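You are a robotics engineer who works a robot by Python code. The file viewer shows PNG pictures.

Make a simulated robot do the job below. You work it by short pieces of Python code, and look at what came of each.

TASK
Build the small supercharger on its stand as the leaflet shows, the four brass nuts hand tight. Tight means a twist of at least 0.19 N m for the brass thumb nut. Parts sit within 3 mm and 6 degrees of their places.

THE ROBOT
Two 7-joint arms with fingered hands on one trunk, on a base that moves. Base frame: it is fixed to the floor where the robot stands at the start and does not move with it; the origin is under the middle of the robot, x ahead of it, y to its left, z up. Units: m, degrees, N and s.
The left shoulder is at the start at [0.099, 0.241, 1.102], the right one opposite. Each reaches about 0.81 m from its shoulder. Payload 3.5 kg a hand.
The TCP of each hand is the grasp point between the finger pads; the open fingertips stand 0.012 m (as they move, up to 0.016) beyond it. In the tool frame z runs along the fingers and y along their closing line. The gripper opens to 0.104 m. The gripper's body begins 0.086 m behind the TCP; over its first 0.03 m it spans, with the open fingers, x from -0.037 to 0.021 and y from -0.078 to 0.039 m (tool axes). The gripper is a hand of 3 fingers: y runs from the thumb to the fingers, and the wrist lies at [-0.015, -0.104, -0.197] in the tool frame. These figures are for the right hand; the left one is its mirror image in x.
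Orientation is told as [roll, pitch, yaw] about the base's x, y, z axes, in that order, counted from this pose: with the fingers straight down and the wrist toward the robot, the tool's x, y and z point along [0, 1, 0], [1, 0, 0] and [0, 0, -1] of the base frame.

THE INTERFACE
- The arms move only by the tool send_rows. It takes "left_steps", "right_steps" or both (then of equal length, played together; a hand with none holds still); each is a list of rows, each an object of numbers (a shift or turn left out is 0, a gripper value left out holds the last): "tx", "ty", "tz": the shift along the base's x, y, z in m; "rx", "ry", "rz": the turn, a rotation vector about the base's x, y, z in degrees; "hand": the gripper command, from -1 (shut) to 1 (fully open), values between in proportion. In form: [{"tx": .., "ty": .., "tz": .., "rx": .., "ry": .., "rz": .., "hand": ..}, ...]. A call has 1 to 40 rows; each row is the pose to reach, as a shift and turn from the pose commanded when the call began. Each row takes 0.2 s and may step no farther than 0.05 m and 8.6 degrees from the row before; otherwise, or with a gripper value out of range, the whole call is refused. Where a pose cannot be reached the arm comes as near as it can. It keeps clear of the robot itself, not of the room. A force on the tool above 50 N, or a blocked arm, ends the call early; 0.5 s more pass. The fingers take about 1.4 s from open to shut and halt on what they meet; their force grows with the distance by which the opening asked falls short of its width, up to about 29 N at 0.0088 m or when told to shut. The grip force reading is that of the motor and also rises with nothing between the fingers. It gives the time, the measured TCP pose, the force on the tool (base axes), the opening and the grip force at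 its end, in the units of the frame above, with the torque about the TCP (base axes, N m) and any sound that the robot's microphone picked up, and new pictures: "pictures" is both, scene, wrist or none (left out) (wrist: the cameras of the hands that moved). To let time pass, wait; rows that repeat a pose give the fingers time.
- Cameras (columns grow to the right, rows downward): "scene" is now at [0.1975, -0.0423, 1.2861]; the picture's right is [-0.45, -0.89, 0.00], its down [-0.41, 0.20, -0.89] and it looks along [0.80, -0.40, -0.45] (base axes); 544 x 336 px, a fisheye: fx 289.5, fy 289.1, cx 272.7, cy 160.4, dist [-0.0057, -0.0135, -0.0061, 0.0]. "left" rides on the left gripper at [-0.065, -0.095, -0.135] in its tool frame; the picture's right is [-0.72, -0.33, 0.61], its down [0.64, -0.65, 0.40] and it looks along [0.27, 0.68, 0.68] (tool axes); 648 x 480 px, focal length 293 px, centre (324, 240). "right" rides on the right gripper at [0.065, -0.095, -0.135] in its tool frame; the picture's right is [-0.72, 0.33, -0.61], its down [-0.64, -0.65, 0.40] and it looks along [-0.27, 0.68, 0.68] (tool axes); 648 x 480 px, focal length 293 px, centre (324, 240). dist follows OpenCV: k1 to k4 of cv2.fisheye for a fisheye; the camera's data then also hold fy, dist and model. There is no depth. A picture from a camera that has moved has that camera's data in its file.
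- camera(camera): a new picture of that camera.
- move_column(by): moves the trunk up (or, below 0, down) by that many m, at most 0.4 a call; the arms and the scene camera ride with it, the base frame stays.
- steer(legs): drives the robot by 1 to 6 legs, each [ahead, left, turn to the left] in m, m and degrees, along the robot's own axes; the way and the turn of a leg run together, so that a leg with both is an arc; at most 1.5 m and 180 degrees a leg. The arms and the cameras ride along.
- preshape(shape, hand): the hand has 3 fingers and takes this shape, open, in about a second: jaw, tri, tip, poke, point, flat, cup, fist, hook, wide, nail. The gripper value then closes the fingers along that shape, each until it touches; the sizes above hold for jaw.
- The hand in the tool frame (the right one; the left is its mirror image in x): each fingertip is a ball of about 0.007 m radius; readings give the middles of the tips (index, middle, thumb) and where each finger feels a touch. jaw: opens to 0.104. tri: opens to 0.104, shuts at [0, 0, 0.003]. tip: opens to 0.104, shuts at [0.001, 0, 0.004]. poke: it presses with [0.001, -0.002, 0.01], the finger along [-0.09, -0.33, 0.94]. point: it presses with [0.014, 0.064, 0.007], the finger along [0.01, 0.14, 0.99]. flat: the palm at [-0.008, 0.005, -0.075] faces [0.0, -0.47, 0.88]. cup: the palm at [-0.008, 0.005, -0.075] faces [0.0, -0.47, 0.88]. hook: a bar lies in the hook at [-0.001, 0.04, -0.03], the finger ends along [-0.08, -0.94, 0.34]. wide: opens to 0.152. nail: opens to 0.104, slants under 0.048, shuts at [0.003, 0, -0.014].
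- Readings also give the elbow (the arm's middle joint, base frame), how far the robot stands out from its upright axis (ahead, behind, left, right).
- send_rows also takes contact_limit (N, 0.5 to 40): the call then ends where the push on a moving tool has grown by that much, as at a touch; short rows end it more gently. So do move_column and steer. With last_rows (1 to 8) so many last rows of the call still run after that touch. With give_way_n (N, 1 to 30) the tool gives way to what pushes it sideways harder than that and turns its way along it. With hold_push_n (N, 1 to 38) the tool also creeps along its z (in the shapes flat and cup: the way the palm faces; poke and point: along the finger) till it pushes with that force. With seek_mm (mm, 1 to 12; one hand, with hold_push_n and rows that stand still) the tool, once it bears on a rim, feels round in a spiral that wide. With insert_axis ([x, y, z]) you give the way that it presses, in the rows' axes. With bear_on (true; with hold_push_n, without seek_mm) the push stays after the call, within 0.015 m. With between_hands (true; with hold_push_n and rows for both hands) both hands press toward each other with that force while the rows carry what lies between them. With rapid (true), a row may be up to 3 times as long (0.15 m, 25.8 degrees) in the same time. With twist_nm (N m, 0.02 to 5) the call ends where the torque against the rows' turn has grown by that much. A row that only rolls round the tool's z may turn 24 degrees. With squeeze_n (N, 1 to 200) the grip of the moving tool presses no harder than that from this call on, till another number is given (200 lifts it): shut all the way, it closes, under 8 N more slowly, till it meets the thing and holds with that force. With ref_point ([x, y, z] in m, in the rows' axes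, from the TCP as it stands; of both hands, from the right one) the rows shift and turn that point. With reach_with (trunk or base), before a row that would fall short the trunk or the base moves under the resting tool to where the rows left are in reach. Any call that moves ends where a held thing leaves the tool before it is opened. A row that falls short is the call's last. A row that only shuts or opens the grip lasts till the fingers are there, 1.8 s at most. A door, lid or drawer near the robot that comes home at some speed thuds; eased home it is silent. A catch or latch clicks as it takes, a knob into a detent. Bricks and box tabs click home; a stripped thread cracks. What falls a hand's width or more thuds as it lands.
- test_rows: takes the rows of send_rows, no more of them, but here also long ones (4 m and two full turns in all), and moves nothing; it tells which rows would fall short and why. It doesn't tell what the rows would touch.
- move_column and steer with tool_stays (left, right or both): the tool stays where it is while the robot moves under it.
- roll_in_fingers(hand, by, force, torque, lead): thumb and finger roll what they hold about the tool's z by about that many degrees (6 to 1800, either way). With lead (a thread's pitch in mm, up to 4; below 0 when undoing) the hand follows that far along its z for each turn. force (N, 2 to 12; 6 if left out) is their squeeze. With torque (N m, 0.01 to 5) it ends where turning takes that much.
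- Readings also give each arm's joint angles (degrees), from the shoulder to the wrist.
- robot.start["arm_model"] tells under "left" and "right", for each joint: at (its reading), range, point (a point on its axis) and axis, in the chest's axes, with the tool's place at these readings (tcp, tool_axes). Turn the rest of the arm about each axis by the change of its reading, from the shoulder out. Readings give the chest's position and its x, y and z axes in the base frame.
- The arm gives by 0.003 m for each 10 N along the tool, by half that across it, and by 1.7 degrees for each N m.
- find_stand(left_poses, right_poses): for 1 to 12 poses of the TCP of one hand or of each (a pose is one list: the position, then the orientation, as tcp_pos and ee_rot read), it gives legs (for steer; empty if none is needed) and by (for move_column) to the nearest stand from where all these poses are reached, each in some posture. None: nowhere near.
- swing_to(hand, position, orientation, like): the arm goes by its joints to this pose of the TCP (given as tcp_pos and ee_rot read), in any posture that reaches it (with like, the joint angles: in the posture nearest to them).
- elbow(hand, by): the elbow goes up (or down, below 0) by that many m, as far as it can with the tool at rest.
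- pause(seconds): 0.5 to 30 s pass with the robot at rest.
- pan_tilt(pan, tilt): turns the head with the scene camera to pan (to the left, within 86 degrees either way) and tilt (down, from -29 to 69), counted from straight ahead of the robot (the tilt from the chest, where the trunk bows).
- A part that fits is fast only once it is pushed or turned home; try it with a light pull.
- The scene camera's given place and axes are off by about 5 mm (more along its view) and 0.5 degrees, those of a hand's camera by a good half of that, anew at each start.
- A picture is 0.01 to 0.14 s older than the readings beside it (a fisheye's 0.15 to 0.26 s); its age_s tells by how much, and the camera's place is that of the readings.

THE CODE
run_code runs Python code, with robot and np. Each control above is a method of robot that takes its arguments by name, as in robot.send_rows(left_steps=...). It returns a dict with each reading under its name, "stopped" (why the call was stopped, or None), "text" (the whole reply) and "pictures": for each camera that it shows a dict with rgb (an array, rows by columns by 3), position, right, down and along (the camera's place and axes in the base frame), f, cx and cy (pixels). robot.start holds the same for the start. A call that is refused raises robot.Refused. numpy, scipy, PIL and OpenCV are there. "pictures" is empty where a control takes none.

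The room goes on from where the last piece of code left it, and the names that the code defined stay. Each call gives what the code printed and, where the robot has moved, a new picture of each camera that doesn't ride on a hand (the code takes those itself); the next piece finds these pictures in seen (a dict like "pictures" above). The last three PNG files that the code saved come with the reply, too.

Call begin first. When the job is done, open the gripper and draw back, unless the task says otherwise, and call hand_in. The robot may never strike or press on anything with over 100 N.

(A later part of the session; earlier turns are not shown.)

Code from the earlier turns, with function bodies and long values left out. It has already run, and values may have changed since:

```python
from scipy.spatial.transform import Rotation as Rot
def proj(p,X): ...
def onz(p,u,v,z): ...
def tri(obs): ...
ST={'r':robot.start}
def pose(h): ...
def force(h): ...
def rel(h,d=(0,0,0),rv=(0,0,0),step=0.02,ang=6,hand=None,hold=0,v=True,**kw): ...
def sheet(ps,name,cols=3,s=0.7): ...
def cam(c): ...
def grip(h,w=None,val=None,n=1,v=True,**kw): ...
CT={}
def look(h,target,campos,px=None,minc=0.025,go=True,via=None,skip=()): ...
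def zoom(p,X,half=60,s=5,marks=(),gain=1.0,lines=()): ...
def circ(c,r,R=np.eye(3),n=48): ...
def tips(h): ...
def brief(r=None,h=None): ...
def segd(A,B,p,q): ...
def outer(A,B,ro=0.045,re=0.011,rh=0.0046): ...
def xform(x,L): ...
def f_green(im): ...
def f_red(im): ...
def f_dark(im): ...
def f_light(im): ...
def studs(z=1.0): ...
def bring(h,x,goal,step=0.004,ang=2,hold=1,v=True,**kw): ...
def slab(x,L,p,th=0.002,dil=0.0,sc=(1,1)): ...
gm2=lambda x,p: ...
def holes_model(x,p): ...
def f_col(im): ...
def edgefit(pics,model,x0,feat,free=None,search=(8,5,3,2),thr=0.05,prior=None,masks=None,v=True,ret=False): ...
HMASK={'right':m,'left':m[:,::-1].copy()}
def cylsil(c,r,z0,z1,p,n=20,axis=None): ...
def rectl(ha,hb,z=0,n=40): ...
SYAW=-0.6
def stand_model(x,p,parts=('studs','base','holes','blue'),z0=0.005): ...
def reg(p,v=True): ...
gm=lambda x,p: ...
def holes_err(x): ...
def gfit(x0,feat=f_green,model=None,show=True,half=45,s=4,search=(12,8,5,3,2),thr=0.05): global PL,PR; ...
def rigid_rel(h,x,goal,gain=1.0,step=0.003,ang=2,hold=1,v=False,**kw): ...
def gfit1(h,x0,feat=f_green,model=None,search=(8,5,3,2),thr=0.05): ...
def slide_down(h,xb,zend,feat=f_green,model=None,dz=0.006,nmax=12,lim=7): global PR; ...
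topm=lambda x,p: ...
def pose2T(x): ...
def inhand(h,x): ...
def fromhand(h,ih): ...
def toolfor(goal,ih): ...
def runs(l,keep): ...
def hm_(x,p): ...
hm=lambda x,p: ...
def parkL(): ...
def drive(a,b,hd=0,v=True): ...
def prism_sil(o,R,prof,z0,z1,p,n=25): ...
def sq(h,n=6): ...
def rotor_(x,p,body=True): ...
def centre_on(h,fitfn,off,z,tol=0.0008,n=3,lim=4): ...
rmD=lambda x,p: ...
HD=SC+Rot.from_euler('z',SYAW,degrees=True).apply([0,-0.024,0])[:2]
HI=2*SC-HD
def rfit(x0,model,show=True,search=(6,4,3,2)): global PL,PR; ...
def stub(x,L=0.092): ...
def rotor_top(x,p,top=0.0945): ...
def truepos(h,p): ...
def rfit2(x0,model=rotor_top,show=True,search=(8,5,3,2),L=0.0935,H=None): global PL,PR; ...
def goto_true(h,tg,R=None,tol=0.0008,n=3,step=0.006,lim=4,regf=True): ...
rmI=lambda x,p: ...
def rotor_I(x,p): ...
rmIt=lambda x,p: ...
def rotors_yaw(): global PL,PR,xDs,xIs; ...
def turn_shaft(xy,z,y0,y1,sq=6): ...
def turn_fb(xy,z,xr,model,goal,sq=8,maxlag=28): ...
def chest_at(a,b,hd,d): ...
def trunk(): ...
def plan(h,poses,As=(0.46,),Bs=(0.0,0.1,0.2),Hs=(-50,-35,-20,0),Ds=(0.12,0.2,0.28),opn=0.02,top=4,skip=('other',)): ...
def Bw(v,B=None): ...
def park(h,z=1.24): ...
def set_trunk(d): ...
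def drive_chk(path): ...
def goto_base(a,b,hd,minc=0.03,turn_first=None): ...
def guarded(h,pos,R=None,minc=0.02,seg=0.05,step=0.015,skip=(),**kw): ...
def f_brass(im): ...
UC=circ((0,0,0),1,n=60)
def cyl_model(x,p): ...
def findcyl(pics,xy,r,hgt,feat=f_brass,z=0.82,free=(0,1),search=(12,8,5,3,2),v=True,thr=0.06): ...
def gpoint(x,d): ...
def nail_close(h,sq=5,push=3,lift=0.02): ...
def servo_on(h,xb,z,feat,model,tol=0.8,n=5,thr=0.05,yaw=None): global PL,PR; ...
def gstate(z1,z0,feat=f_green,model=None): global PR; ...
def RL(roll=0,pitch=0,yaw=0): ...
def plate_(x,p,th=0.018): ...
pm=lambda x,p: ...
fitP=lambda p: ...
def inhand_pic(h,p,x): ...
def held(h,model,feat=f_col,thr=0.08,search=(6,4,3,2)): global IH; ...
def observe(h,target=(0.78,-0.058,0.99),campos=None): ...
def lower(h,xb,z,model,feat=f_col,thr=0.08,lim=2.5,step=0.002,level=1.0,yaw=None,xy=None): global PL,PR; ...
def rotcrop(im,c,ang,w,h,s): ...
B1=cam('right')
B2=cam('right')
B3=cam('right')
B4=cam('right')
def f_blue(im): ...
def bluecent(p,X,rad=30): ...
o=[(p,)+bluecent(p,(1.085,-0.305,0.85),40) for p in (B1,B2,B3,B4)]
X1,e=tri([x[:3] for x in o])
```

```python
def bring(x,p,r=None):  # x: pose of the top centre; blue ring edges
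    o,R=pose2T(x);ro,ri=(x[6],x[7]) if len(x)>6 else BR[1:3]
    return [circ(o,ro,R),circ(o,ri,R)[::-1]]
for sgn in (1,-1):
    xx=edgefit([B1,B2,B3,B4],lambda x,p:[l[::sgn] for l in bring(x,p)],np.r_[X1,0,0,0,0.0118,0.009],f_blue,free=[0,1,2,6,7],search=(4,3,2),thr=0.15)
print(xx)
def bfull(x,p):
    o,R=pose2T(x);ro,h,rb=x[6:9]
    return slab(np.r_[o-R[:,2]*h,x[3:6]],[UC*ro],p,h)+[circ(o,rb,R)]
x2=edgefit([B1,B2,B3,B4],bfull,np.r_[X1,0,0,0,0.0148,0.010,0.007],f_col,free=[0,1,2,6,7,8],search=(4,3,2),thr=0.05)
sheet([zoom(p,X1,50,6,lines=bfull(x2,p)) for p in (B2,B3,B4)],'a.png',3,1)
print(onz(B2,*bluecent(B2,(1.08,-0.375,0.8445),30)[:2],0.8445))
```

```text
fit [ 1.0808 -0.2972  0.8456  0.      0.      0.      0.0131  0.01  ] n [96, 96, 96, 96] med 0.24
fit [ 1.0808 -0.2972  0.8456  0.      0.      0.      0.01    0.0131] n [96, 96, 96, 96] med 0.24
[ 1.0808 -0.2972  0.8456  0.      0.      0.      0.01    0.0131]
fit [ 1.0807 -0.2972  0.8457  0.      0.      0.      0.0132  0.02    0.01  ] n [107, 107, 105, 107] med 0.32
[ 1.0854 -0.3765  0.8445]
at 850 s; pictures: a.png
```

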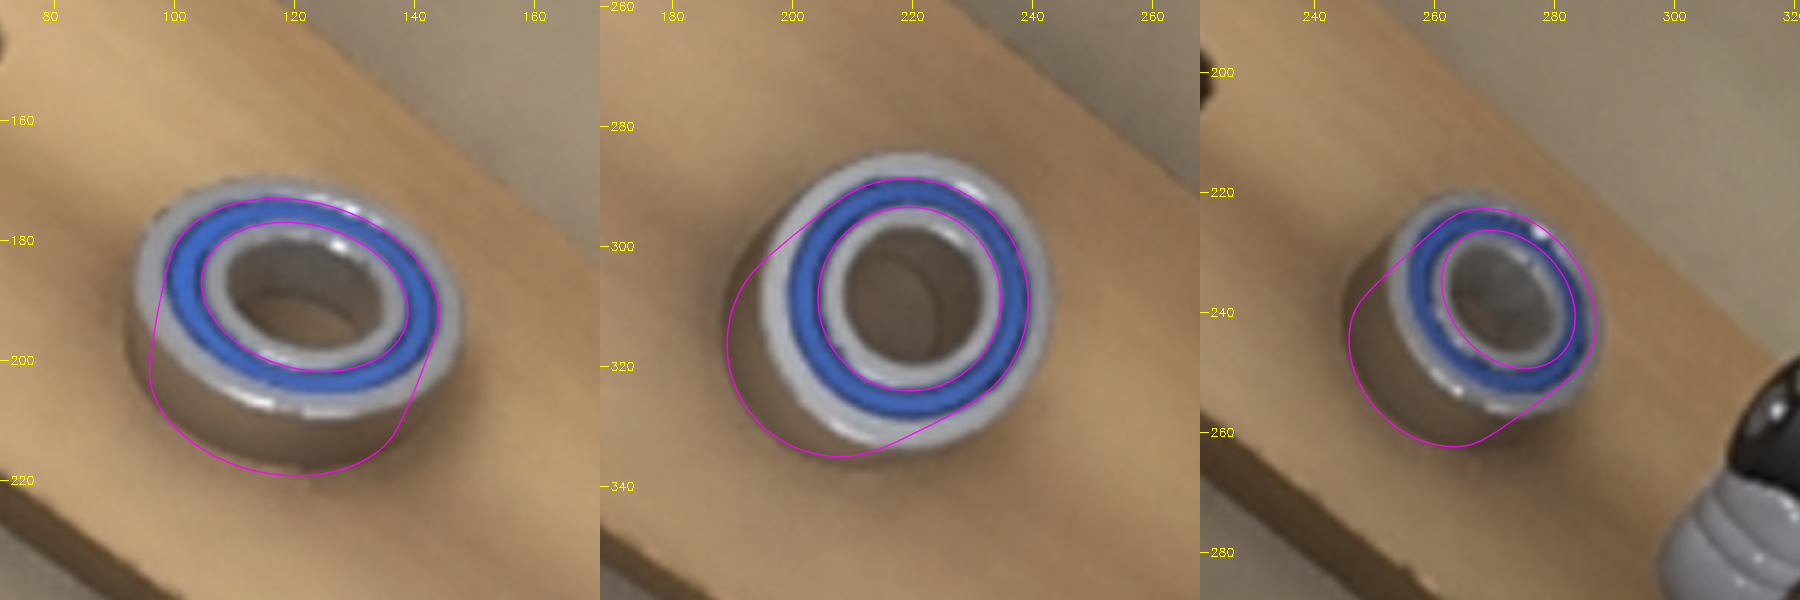

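```python
x2=edgefit([B1,B2,B3,B4],bfull,np.r_[xx[:3],0,0,0,0.0161,0.012,0.0075],f_col,free=[6,7,8],search=(2,1.5),thr=0.05)
sheet([zoom(p,X1,50,6,lines=bfull(x2,p)) for p in (B2,B3,B4)],'a.png',3,1)
print(HMASK.keys(), CT['right'])
```

```text
fit [ 1.0808 -0.2972  0.8456  0.      0.      0.      0.0159  0.0139  0.0076] n [107, 108, 106, 103] med 0.32
dict_keys(['right', 'left']) (array([ 0.0652, -0.0978, -0.1361]), array([[-0.717 , -0.6435, -0.268 ],
       [ 0.3251, -0.6488,  0.688 ],
       [-0.6166,  0.4062,  0.6745]]))
at 850 s; pictures: a.png
```

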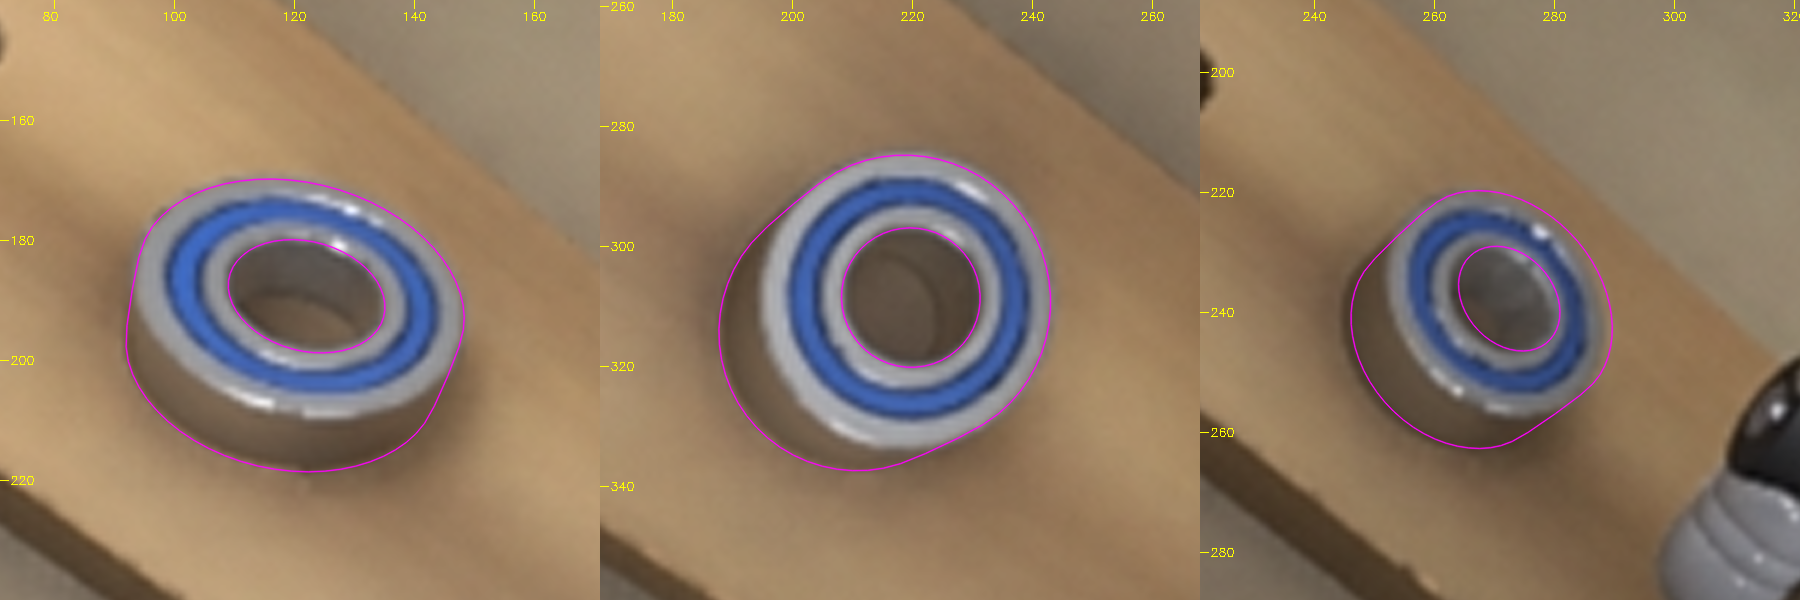

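```python
BR=(0.0159,0.0131,0.0100,0.0076,0.013)
XB1=xx[:3].copy()
guarded('right',(1.0808,-0.2952,0.89),RL(0,0,0))
for w in (0.028,0.046):
    r=grip('right',w,n=2,squeeze_n=10)
p=cam('right')
def bm(x,p): 
    o,R=pose2T(x);return [circ(o,BR[1],R),circ(o,BR[2],R)[::-1]]
xx1=edgefit([p],bm,np.r_[XB1,0,0,0],f_blue,free=[0,1],search=(6,4,2),thr=0.15)
sheet([zoom(p,XB1,120,4,lines=bm(xx1,p))],'a.png',1,1)
print(tips('right'))
```

```text
r [ 1.0811 -0.295   0.8905] [ 0.1 -0.2 -0.1] F [0.6 0.6 0.1] M [0.01 0.   0.05] w 0.0031 gf 0.0 q [ 79  17 -59  43  45 -58  24] 
   clear [(0.133, 'table', 'palm'), (0.138, 'wall', 'palm')]
w 0.0235 gf 0.0 tips [[0.0068, 0.0215, 0.0041], [-0.0112, 0.0212, 0.0048], [0.0001, -0.022, 0.0028]] {}
w 0.0413 gf 0.0 tips [[0.0059, 0.0284, 0.0037], [-0.0114, 0.0299, 0.0035], [0.0007, -0.0298, 0.0032]] {}
fit [ 1.0816 -0.2979  0.8456  0.      0.      0.    ] n [84] med 0.12
[[ 1.1095 -0.2891  0.8867]
 [ 1.111  -0.3064  0.8869]
 [ 1.0513 -0.2942  0.887 ]]
at 863 s; pictures: scene, a.png
```

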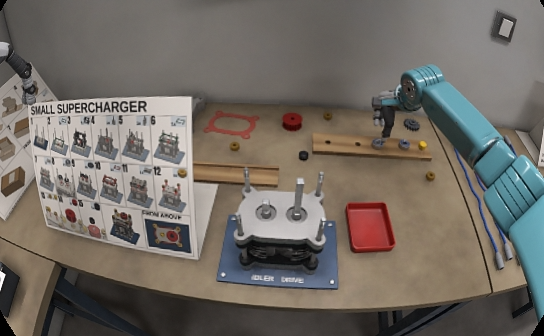

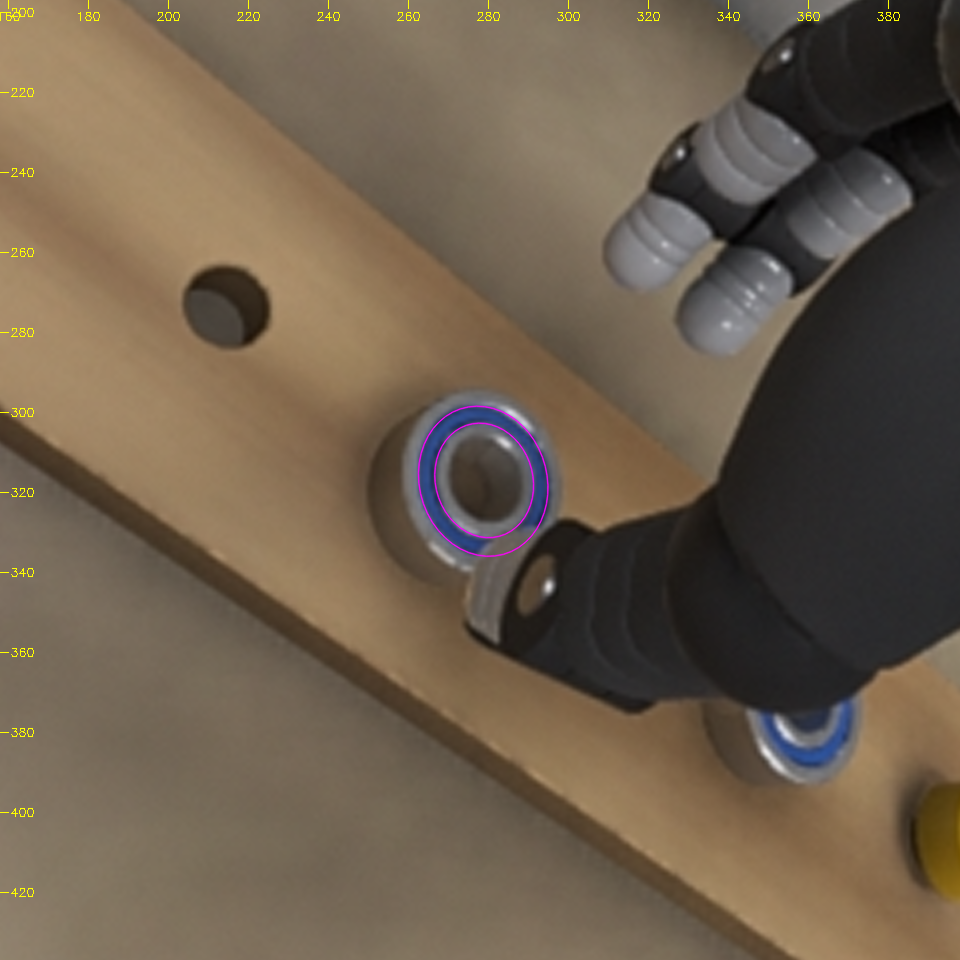

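```python
def fitB(p,X=None):
    global XB
    XB=edgefit([p],bm,np.r_[(XB if X is None else X)[:3],0,0,0],f_blue,free=[0,1],search=(6,4,2),thr=0.15);return XB
XB=xx1
p=centre_on('right',fitB,(-0.002,0.0005,0),0.862)
p=centre_on('right',fitB,(-0.002,0.0005,0),0.8445,n=2,lim=3)
print(pose('right')[0],force('right'),tips('right'))
sheet([zoom(cam('right'),XB[:3],100,4,lines=bm(XB,p))],'a.png',1,1)
```

```text
fit [ 1.0816 -0.2979  0.8456  0.      0.      0.    ] n [84] med 0.12
  d [  0.   -0.9 -28.3]
fit [ 1.081  -0.2967  0.8456  0.      0.      0.    ] n [96] med 0.14
  d [0.6 1.2 1.2]
fit [ 1.0806 -0.2985  0.8456  0.      0.      0.    ] n [96] med 0.24
  d [-1.4  0.1 -1.4]
fit [ 1.0799 -0.2975  0.8456  0.      0.      0.    ] n [96] med 0.15
  d [ -0.4  -0.2 -18.4]
r [ 1.0806 -0.2964  0.8464] [ 0.1 -0.2 -0.1] F [-0.7 -0.1  0.3] M [0.01 0.03 0.  ] w 0.0446 gf 0.0 q [ 76  15 -59  38  44 -51  22] STOP stopped in row 5 (right hand): the force on the tool changed by as much as was asked; the commanded pose now lies on the row's line, as far along as the tool got
   > right joints allow a turn about the tool's z of: [30.0, -20.0] | stops so far: 1 | stopped in row 5 (right hand): the force on the tool changed by as much as was asked; the commanded pose now lies on the row's line, as far along as the tool got
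[ 1.0806 -0.2964  0.8464] [-0.6981 -0.1127  0.3   ] [[ 1.1105 -0.2902  0.8426]
 [ 1.1105 -0.3078  0.843 ]
 [ 1.0487 -0.2962  0.8437]]
at 867 s; pictures: scene, a.png
```

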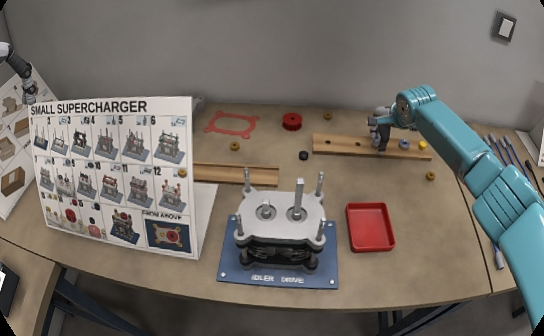

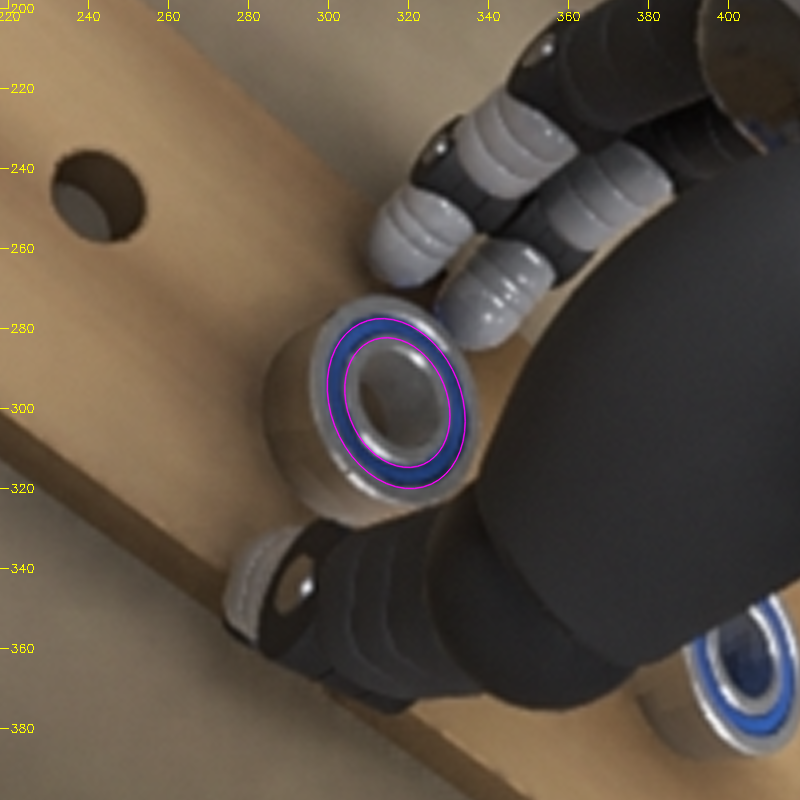

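```python
r=rel('right',(0,0,-0.002),step=0.001,hold=2,contact_limit=4)
r=grip('right',val=-1,n=2,squeeze_n=10)
r=rel('right',(0,0,0.03),step=0.005,hold=1)
p=cam('right');t,R=pose('right')
xh=edgefit([p],bm,np.r_[t+R@[-0.002,0,-0.001],0,0,0],f_blue,free=[0,1,2,3,4],search=(8,6,4,2),thr=0.15)
print(inhand_pic('right',p,xh)[0])
sheet([zoom(p,xh[:3],100,4,lines=bm(xh,p))],'a.png',1,1)
```

```text
r [ 1.0805 -0.2961  0.8461] [ 0.  -0.4 -0. ] F [0.4 0.2 2.8] M [ 0.01 -0.09 -0.01] w 0.0448 gf 0.0 q [ 76  15 -59  38  44 -51  22] 
   > right_mean force: [0.6, -0.48, 3.08] | right_touch: [[0.0098, 0.0314, 0.0125], [-0.0072, 0.0292, 0.0115], -] | right joints allow a turn about the tool's z of: [30.0, -20.0] | stops so far: 1
w 0.0263 gf 0.0 tips [[0.0067, 0.02, 0.0047], [-0.0105, 0.0148, 0.0038], [0.0001, -0.0273, 0.0041]] {'right_touch': [[0.0098, 0.021, 0.0131], [-0.0083, 0.0087, 0.0038], [0.0008, -0.0205, 0.0042]]}
r [ 1.0811 -0.296   0.875 ] [-0.  -0.2 -0.1] F [ 0.2  0.7 -0.3] M [ 0.02 -0.04 -0.03] w 0.0215 gf 10.1 q [ 78  16 -58  41  44 -56  23] 
   > right_touch: [[0.0049, 0.0101, 0.0047], [-0.0095, 0.0078, 0.0034], [0.0005, -0.0214, 0.0015]] | right joints allow a turn about the tool's z of: [40.0, -20.0] | stops so far: 1
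fit [ 1.078  -0.2964  0.8753  2.5305  2.052   0.    ] n [80] med 0.19
[-0.0017 -0.0058  0.0001]
at 871 s; pictures: scene, a.png
```

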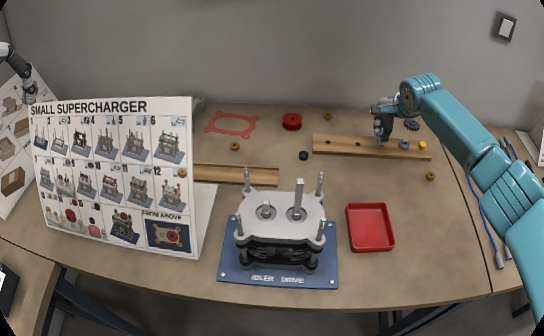

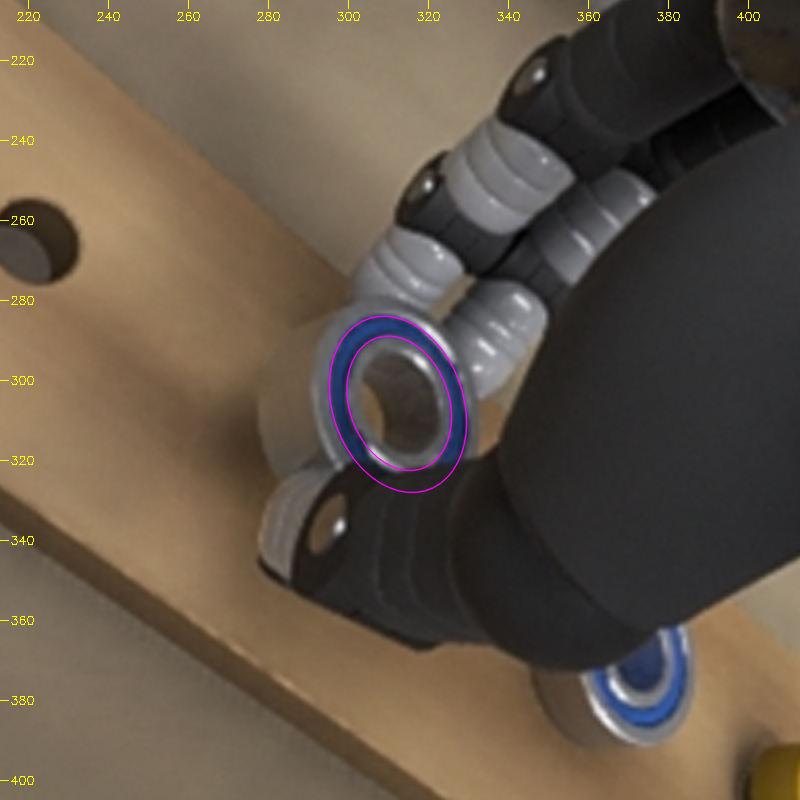

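```python
IH=inhand_pic('right',p,np.r_[xh[:3],xh[3:5],0])
guarded('right',(1.0,-0.28,1.02),RL(0,0,0))
guarded('right',(0.86,-0.20,1.08),RL(0,0,0))
guarded('right',(0.787,-0.032,1.07),RL(0,0,0),minc=0.01)
PL=look('left',(0.78,-0.045,0.975),(0.665,0.075,1.07))
PR=reg(cam('right'))
if PL is not None:
    PL=reg(PL)
    sheet([PR,PL],'a.png',2,1.4)
```

```text
r [ 0.9982 -0.2811  1.0193] [-0.1  0.1 -0. ] F [-0.9  0.  -0.1] M [-0.03  0.01  0.  ] w 0.0201 gf 9.9 q [ 82  31 -55  82  47 -85  38] 
   clear [(0.14, 'monitor', 'wrist'), (0.174, 'studs', 'cam')]
r [ 0.8604 -0.1984  1.0811] [0.4 0.1 0. ] F [ 0.2  0.2 -1.4] M [0.02 0.01 0.  ] w 0.0197 gf 7.3 q [  93   33  -63  114   58 -103   68] 
   clear [(0.101, 'studs', 'thumb'), (0.13, 'shaft', 'thumb')]
r [ 0.788  -0.0309  1.0697] [-0.1  0.   0. ] F [ 0.8  0.6 -1.6] M [0.02 0.02 0.02] w 0.0205 gf 6.6 q [112   7 -85 109  68 -99  99] 
   clear [(0.052, 'shaft', 'thumb'), (0.062, 'studs', 'fing')]
no look pose 0
reg right [ 0.1 -0.1  0.7] 0.24 277
at 885 s; pictures: scene
```

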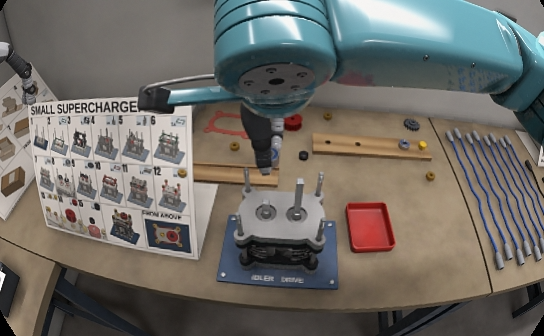

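```python
def heldB(h='right',search=(6,4,2)):
    global IH
    p=cam(h);t=truepos(h,p);R=pose(h)[1];x0=np.r_[t+R@IH[0],Rot.from_matrix(R@IH[1]).as_euler('xyz',degrees=True)]
    x,med,n=edgefit([p],bm,x0,f_blue,free=[0,1,2,3,4],search=search,thr=0.15,v=False,ret=True);IH=inhand_pic(h,p,x)
    print('held',IH[0],x[3:5].round(1),round(med,2),n,ST['r'][h+'_width'],ST['r'][h+'_finger_force'],ST['r'].get(h+'_touch'));return p,x
p,x=heldB()
sheet([zoom(p,x[:3],100,4,lines=bm(x,p))],'a.png',1,1)
```

```text
held [-0.0028 -0.0055  0.001 ] [-1.   2.1] 0.24 90 0.0205 6.6 [[0.0051, 0.0094, 0.0051], [-0.0088, 0.0077, 0.003], [0.0008, -0.021, 0.0026]]
at 885 s; pictures: a.png
```

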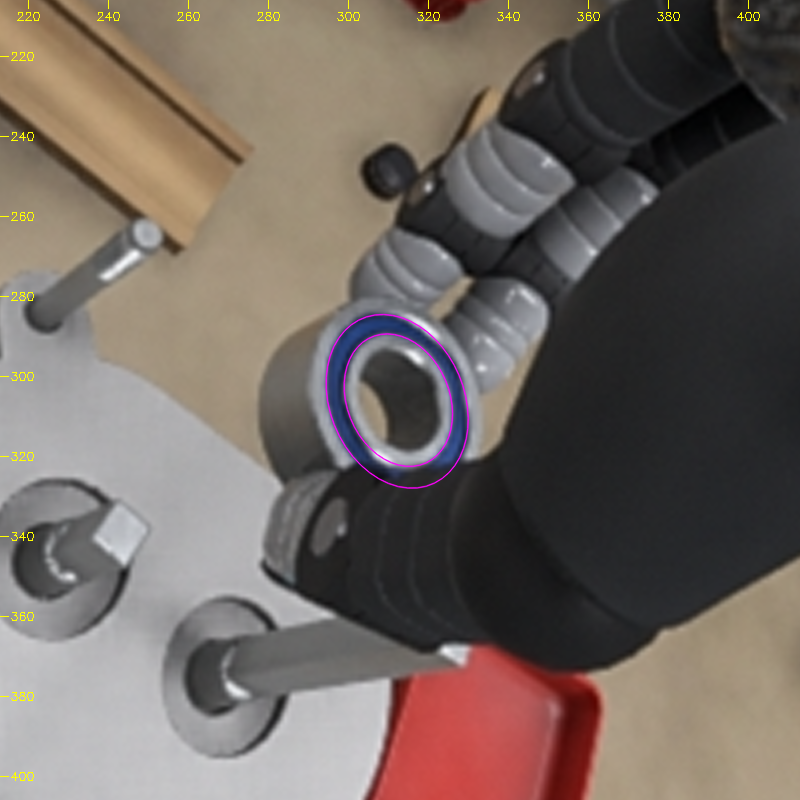

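```python
guarded('right',(0.80,-0.10,1.10),RL(0,0,0))
goto_base(0.28,0.02,0)
set_trunk(0.12)
guarded('right',(0.787,-0.032,1.06),RL(0,0,0),minc=0.01)
p,x=heldB()
PL=observe('left',target=(0.78,-0.05,0.975))
PR=reg(cam('right'))
if PL is not None:
    PL=reg(PL)
    sheet([PR,PL],'a.png',2,1.4)
```

```text
r [ 0.8003 -0.1006  1.0987] [0.  0.1 0. ] F [-0.8 -0.4 -0.8] M [-0.05 -0.01  0.  ] w 0.0205 gf 7.1 q [ 113   20  -80  116   72 -100   92] 
   clear [(0.062, 'shaft', 'thumb'), (0.073, 'chest', 'fore')]
base [ 0.2796  0.0183 -0.7   ] (0.06, 'shaft', 'thumb', 'right')
trunk 0.12 None
r [ 0.785  -0.034   1.0586] [-0.1  0.1 -0. ] F [ 0.3 -0.7 -0.8] M [-0.02  0.   -0.03] w 0.0207 gf 7.0 q [ 91  23 -78 108  52 -96  78] 
   clear [(0.045, 'shaft', 'thumb'), (0.053, 'studs', 'fing')]
held [-0.0016 -0.0057  0.0006] [-1.5  2.2] 0.24 87 0.0207 7.0 [[0.0055, 0.0087, 0.0051], [-0.0086, 0.0079, 0.0026], [0.0008, -0.0209, 0.0035]]
look [0.7336 0.0488 0.946 ] [-37.   7.  -2.] (0.031, 'leaf', 'fing') [ 39.   32.7 -45.4 120.3  38.9 -70.4  72.7]
reg right [-0.4 -0.5  0.2] 0.21 284
reg left [-0.2 -0.7  0. ] 0.31 345
at 897 s; pictures: scene, a.png
```

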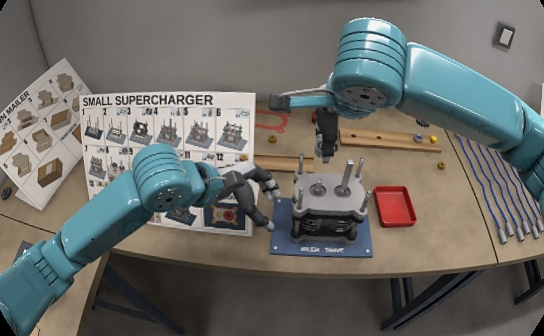

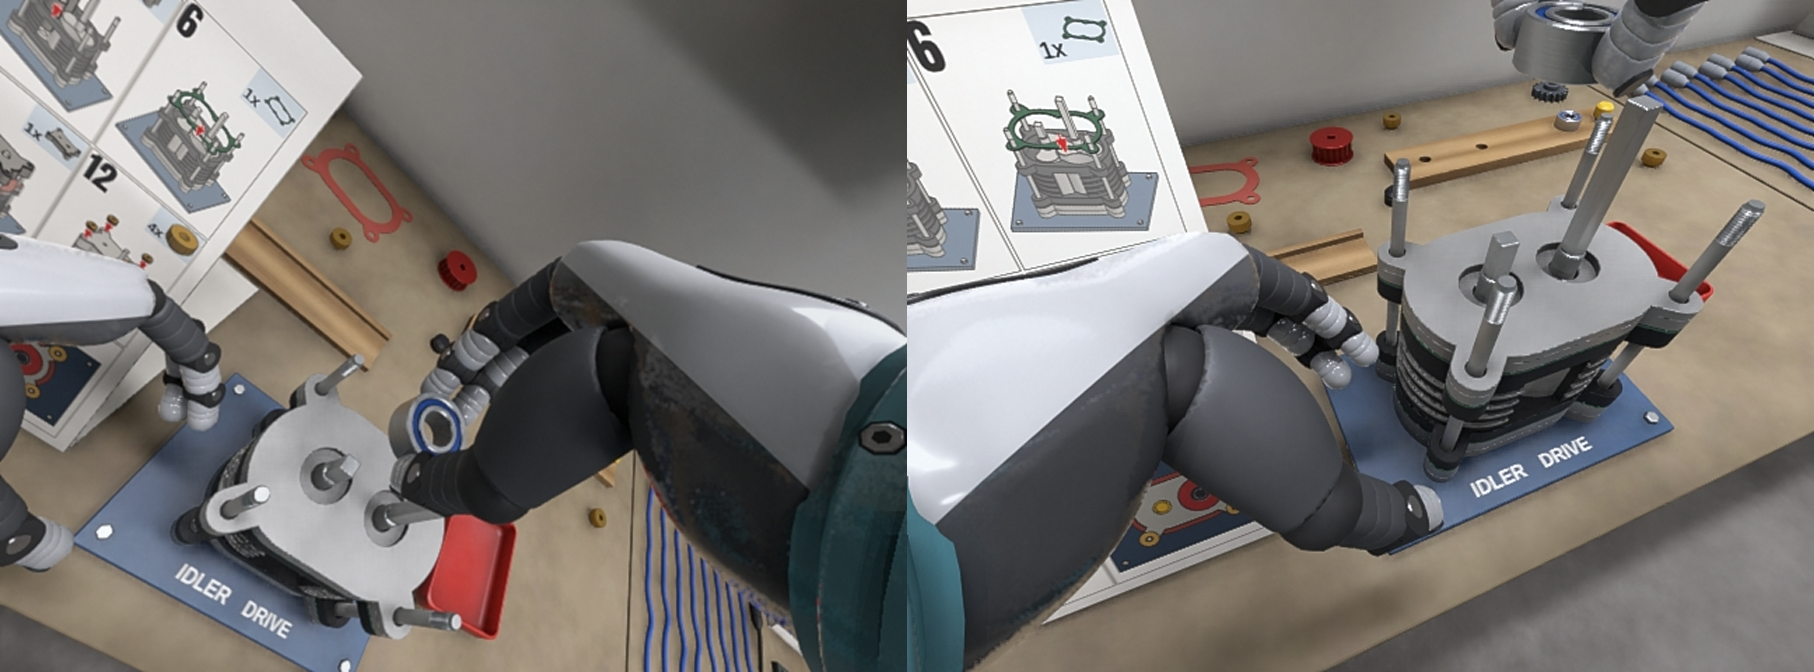

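```python
SH=0.0047
def shaftm(x,p,L=0.018):
    o,R=pose2T(x);h=x[6] if len(x)>6 else SH
    return [o+sq(h)@R.T]+prism_sil(o,R,sq(h,1)[:4],-L,0,p,n=14)
def fitshafts(pics,show=True,which='ID'):
    out=[]
    for c,z,L,k in ((HI,0.976,0.02,'I'),(HD,1.026,0.06,'D')):
        if k not in which: continue
        out.append(edgefit(pics,lambda x,p:shaftm(x,p,L),np.r_[c[:2],z,0,0,SYAW,SH],f_col,free=[0,1,2,5,6],search=(5,3,2),thr=0.06))
    if show: sheet([zoom(p,x[:3],40,6,lines=shaftm(x,p)) for x in out for p in pics],'a.png',4,1)
    return out
print(HI,HD)
si,sd=fitshafts([PR,PL])
```

```text
[ 0.7813 -0.0338] [ 0.7807 -0.0818]
fit [ 0.7803 -0.0335  0.9775  0.      0.     -3.8476  0.0045] n [46, 49] med 0.28
fit [ 0.7769 -0.0762  1.0298  0.      0.      6.2532  0.0045] n [28, 50] med 0.27
at 897 s; pictures: a.png
```

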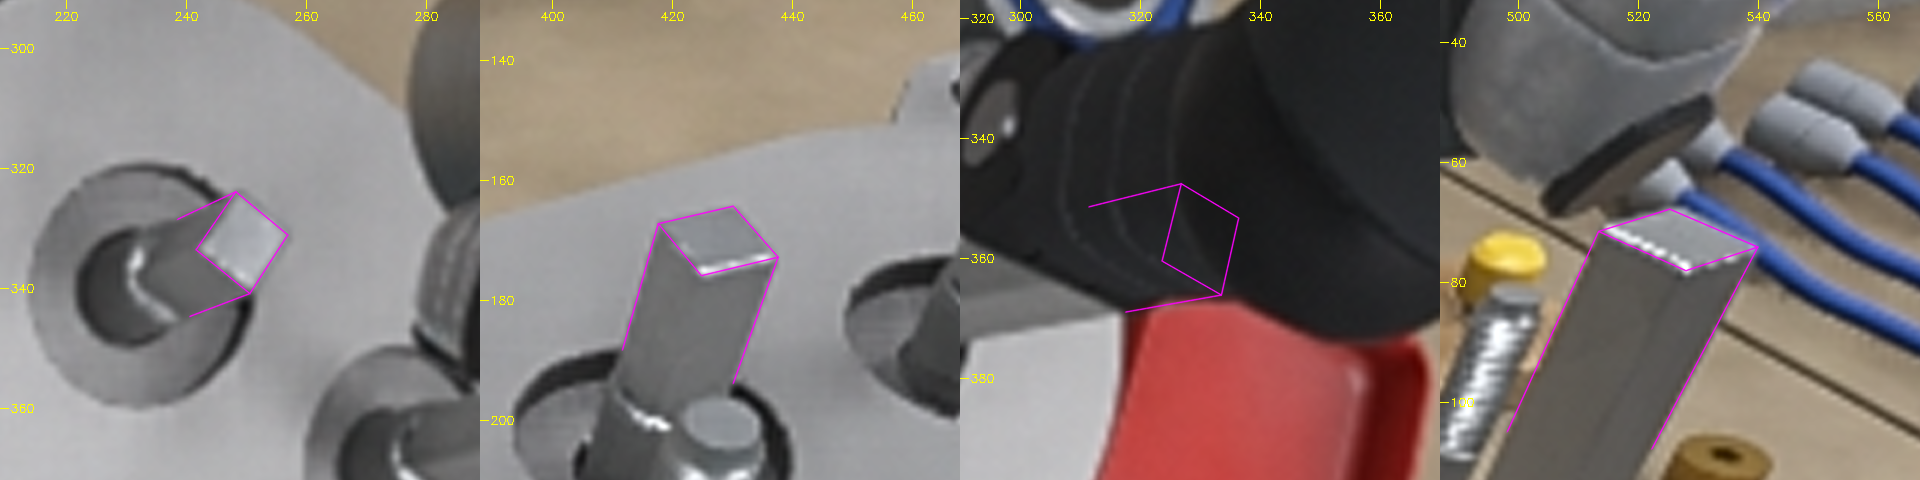

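```python
def two():
    global PR,PL
    PR=reg(cam('right'),v=False);PL=reg(cam('left'),v=False);return [PR,PL]
def stepto(h,x,xy,z,model,feat,free=(0,1,2,3,4),yaw=None,level=1.0,lim=2.5,step=0.003,thr=0.15,search=(6,4,3,2),gain=1.0,prior=None):
    g=np.r_[x[:2]+(np.array(xy[:2])-x[:2])*gain,z,x[3]*(1-level),x[4]*(1-level),x[5] if yaw is None else yaw]
    z0=pose(h)[0][2];r=rigid_rel(h,x,g,step=step,**({'contact_limit':lim} if lim else {}));dz=pose(h)[0][2]-z0
    if r['stopped']: g[2]=x[2]+dz
    x,med,nn=edgefit(two(),model,g,feat,free=list(free),search=search,thr=thr,v=False,ret=True,prior=prior)
    print(((x[:2]-np.array(xy[:2]))*1000).round(1),x[2].round(4),x[3:6].round(1),round(med,2),nn,'F',force(h).round(1),ST['r'][h+'_width'],ST['r'][h+'_finger_force'])
    return x,(not r['stopped']) and abs(x[2]-z)<0.003
def show2(x,model,half=70,s=6,name='a.png',marks=()):
    sheet([zoom(p,x[:3],half,s,lines=model(x,p),marks=marks) for p in (PR,PL)],name,2,1)
x=fromhand('right',IH);x[5]=0
x,ok=stepto('right',x,si[:2],1.005,bm,f_blue,step=0.01,lim=4)
x,ok=stepto('right',x,si[:2],0.995,bm,f_blue)
show2(x,bm,marks=[si[:3]])
```

```text
[-0.4  1.9] 1.0077 [ 3.8 -1.1  0. ] 0.25 171 F [ 0.6  0.4 -1.4] 0.0212 7.0
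[0.2 0.6] 0.9957 [ 0.4 -0.2  0. ] 0.2 165 F [-0.7 -0.9 -0.7] 0.0212 6.9
at 901 s; pictures: scene, a.png
```

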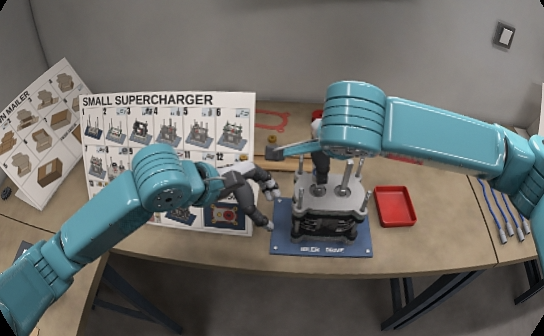

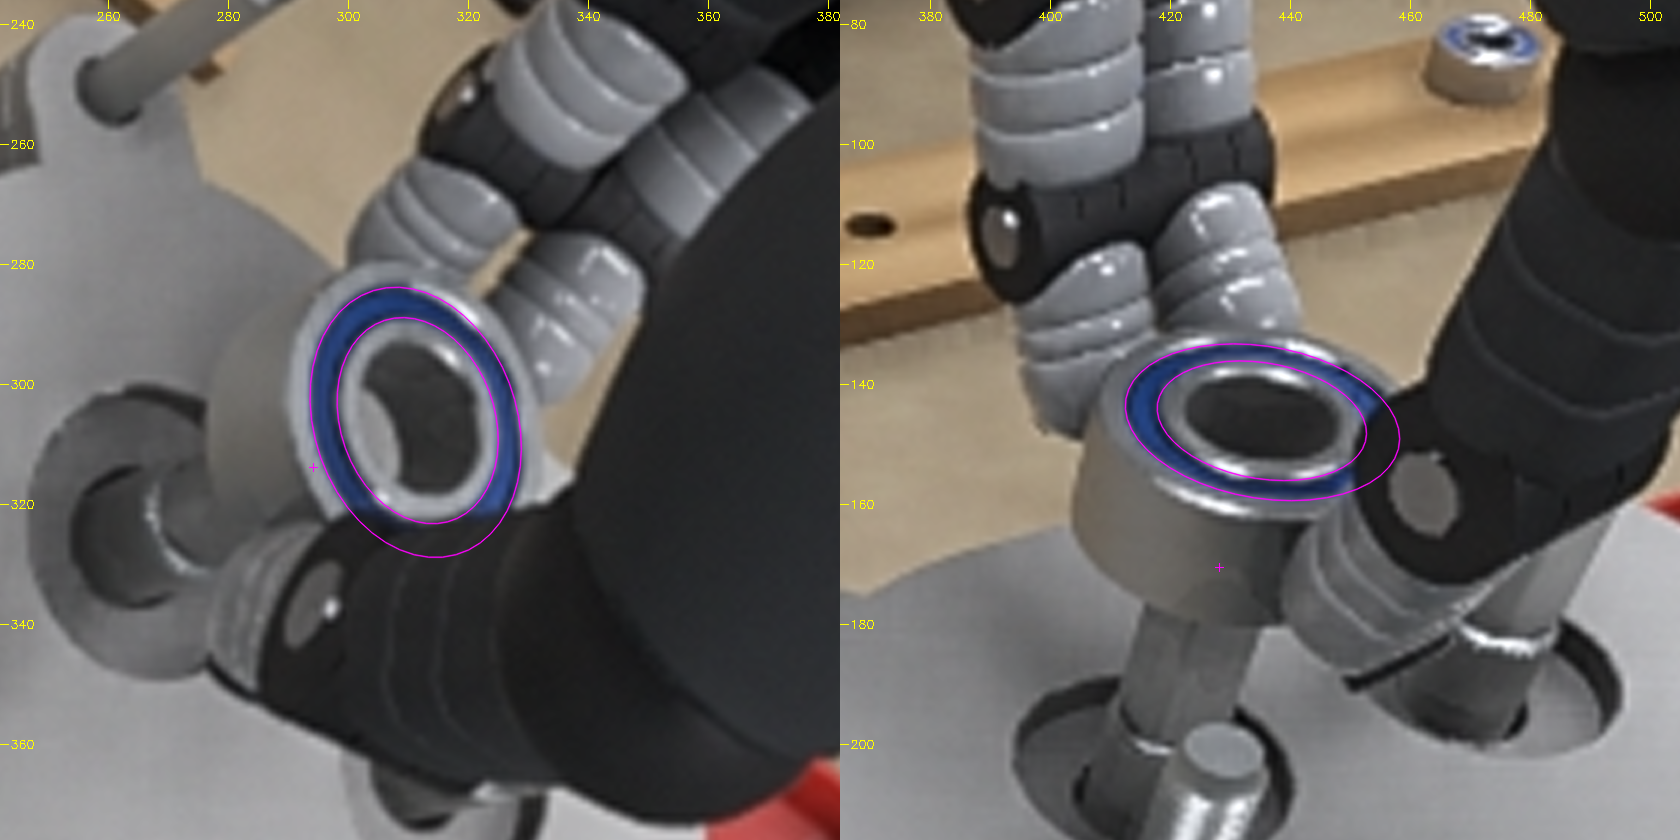

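```python
for z in (0.992,0.988,0.982,0.975,0.968,0.964,0.961):
    tg=si[:2] if z>0.97 else (si[:2]+HI[:2])/2
    x,ok=stepto('right',x,tg,z,bm,f_blue,level=0.5,step=0.002)
    if not ok:break
show2(x,bm)
```

```text
[ 0.2 -0.8] 0.9914 [0.  0.2 0. ] 0.21 166 F [ 0.2 -0.6 -1.5] 0.0212 6.7
[-0.1  0.6] 0.9886 [-0.5  0.2  0. ] 0.2 165 F [ 0.6 -0.2 -0.3] 0.0212 7.4
[ 0.4 -0.2] 0.981 [-0.4 -0.3  0. ] 0.17 167 F [-0.2  0.4 -0.4] 0.0206 7.1
[ 0.3 -0.1] 0.9766 [-0.6 -0.1  0. ] 0.17 168 F [-0.6  0.2  0. ] 0.0206 6.7
[-0.2  1.1] 0.9668 [-0.8  0.   0. ] 0.19 128 F [ 0.1 -0.9 -0.4] 0.0207 6.6
[-0.3 -0. ] 0.9633 [ 0.  -0.1  0. ] 0.19 121 F [-0.1 -0.3 -1.2] 0.0207 7.1
r [ 0.7848 -0.0313  0.967 ] [-1.  -1.4  0.2] F [-2.2  3.5  3.9] M [-0.14 -0.   -0.01] w 0.0103 gf 9.7 q [ 82  23 -86 108  39 -89  82] STOP stopped in row 3 (right hand): the force on the tool changed by as much as was asked; the commanded pose now lies on the row's line, as far along as the tool got
   > right_touch: [-, -, [0.0008, -0.0061, 0.0007]] | right joints allow a turn about the tool's z of: [130.0, -160.0] | stops so far: 1 | stopped in row 3 (right hand): the force on the tool changed by as much as was asked; the commanded pose now lies on the row's line, as far along as the tool got
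numpy/_core/fromnumeric.py:3860: RuntimeWarning: Mean of empty slice.
  return _methods._mean(a, axis=axis, dtype=dtype,
numpy/_core/_methods.py:144: RuntimeWarning: invalid value encountered in scalar divide
  ret = ret.dtype.type(ret / rcount)
[0. 0.] 0.9684 [ 0. -0.  0.] nan 0 F [-2.2  3.5  3.9] 0.0103 9.7
at 909 s; pictures: scene, a.png
```

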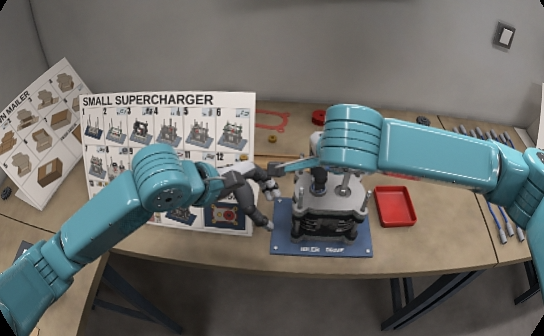

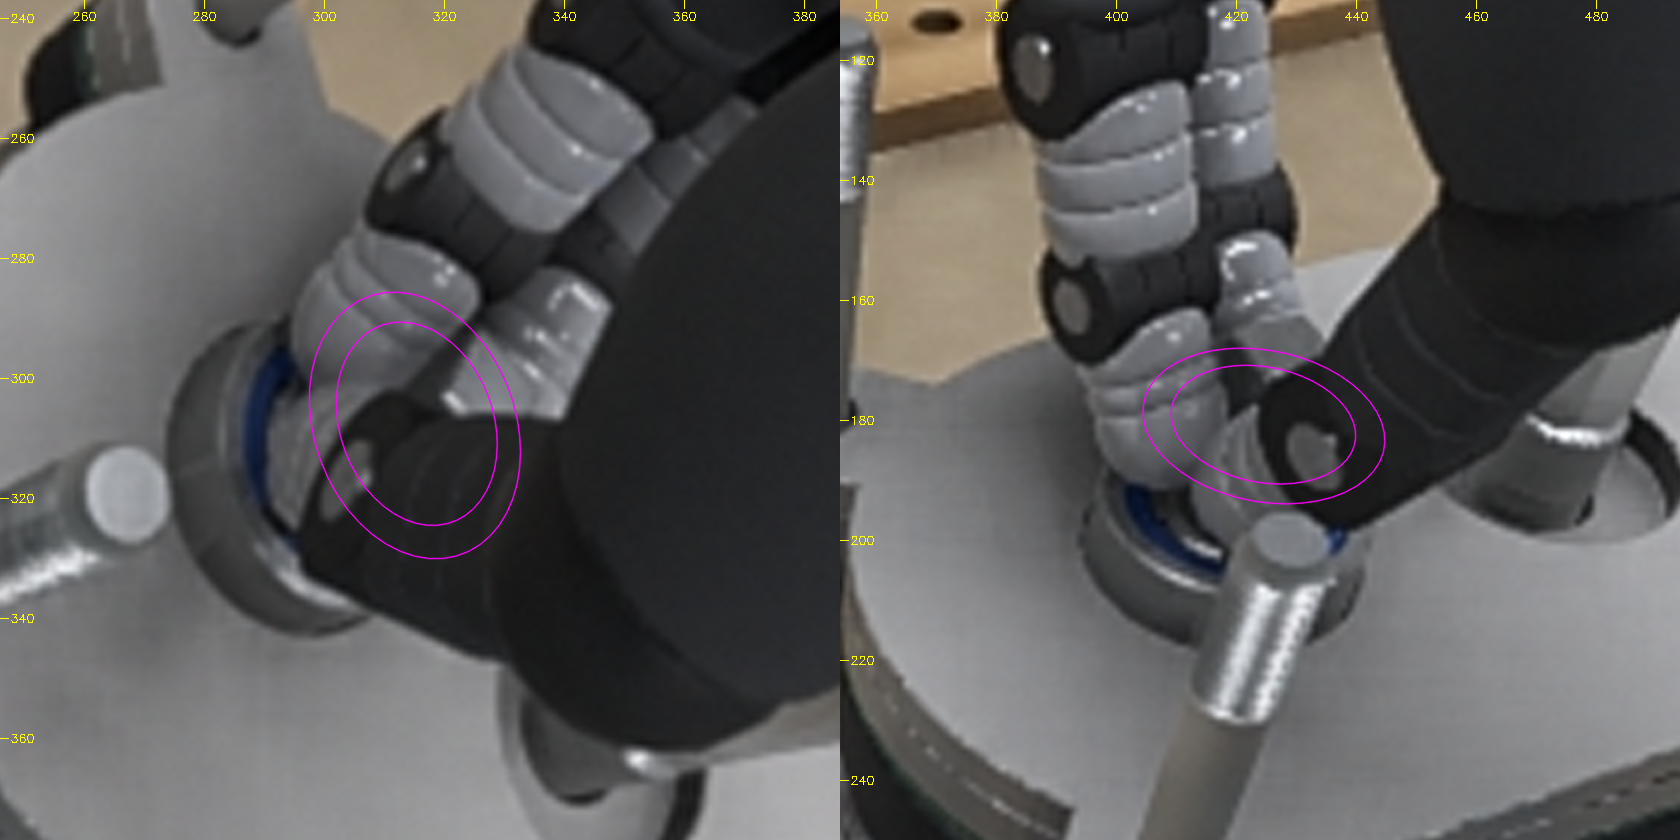

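```python
r=grip('right',0.036,n=2)
r=rel('right',(0,0,0.085),step=0.01,hold=1,contact_limit=6)
two()
xi=edgefit([PR,PL],bm,np.r_[HI[:2],0.954,0,0,0],f_blue,free=[0,1,2,3,4],search=(6,4,2),thr=0.15)
show2(xi,bm)
si=edgefit([PR,PL],shaftm,si,f_col,free=[0,1,2,5],search=(5,3,2),thr=0.06)
```

```text
w 0.0376 gf 0.2 tips [[0.0065, 0.0252, 0.0033], [-0.0117, 0.0252, 0.0042], [-0.0003, -0.0267, 0.0035]] {}
r [ 0.7857 -0.0344  1.0479] [-1.  -1.4  0.2] F [-0.  -0.2 -0.1] M [0.05 0.01 0.03] w 0.0376 gf 0.0 q [ 90  23 -79 109  49 -95  79] 
   > right joints allow a turn about the tool's z of: [130.0, -160.0] | stops so far: 1
fit [ 0.7817 -0.0345  0.9542  0.6601 -0.2363  0.    ] n [77, 59] med 0.13
fit [ 0.7808 -0.0333  0.9772  0.      0.      3.3031  0.0045] n [49, 48] med 0.3
at 915 s; pictures: scene, a.png
```

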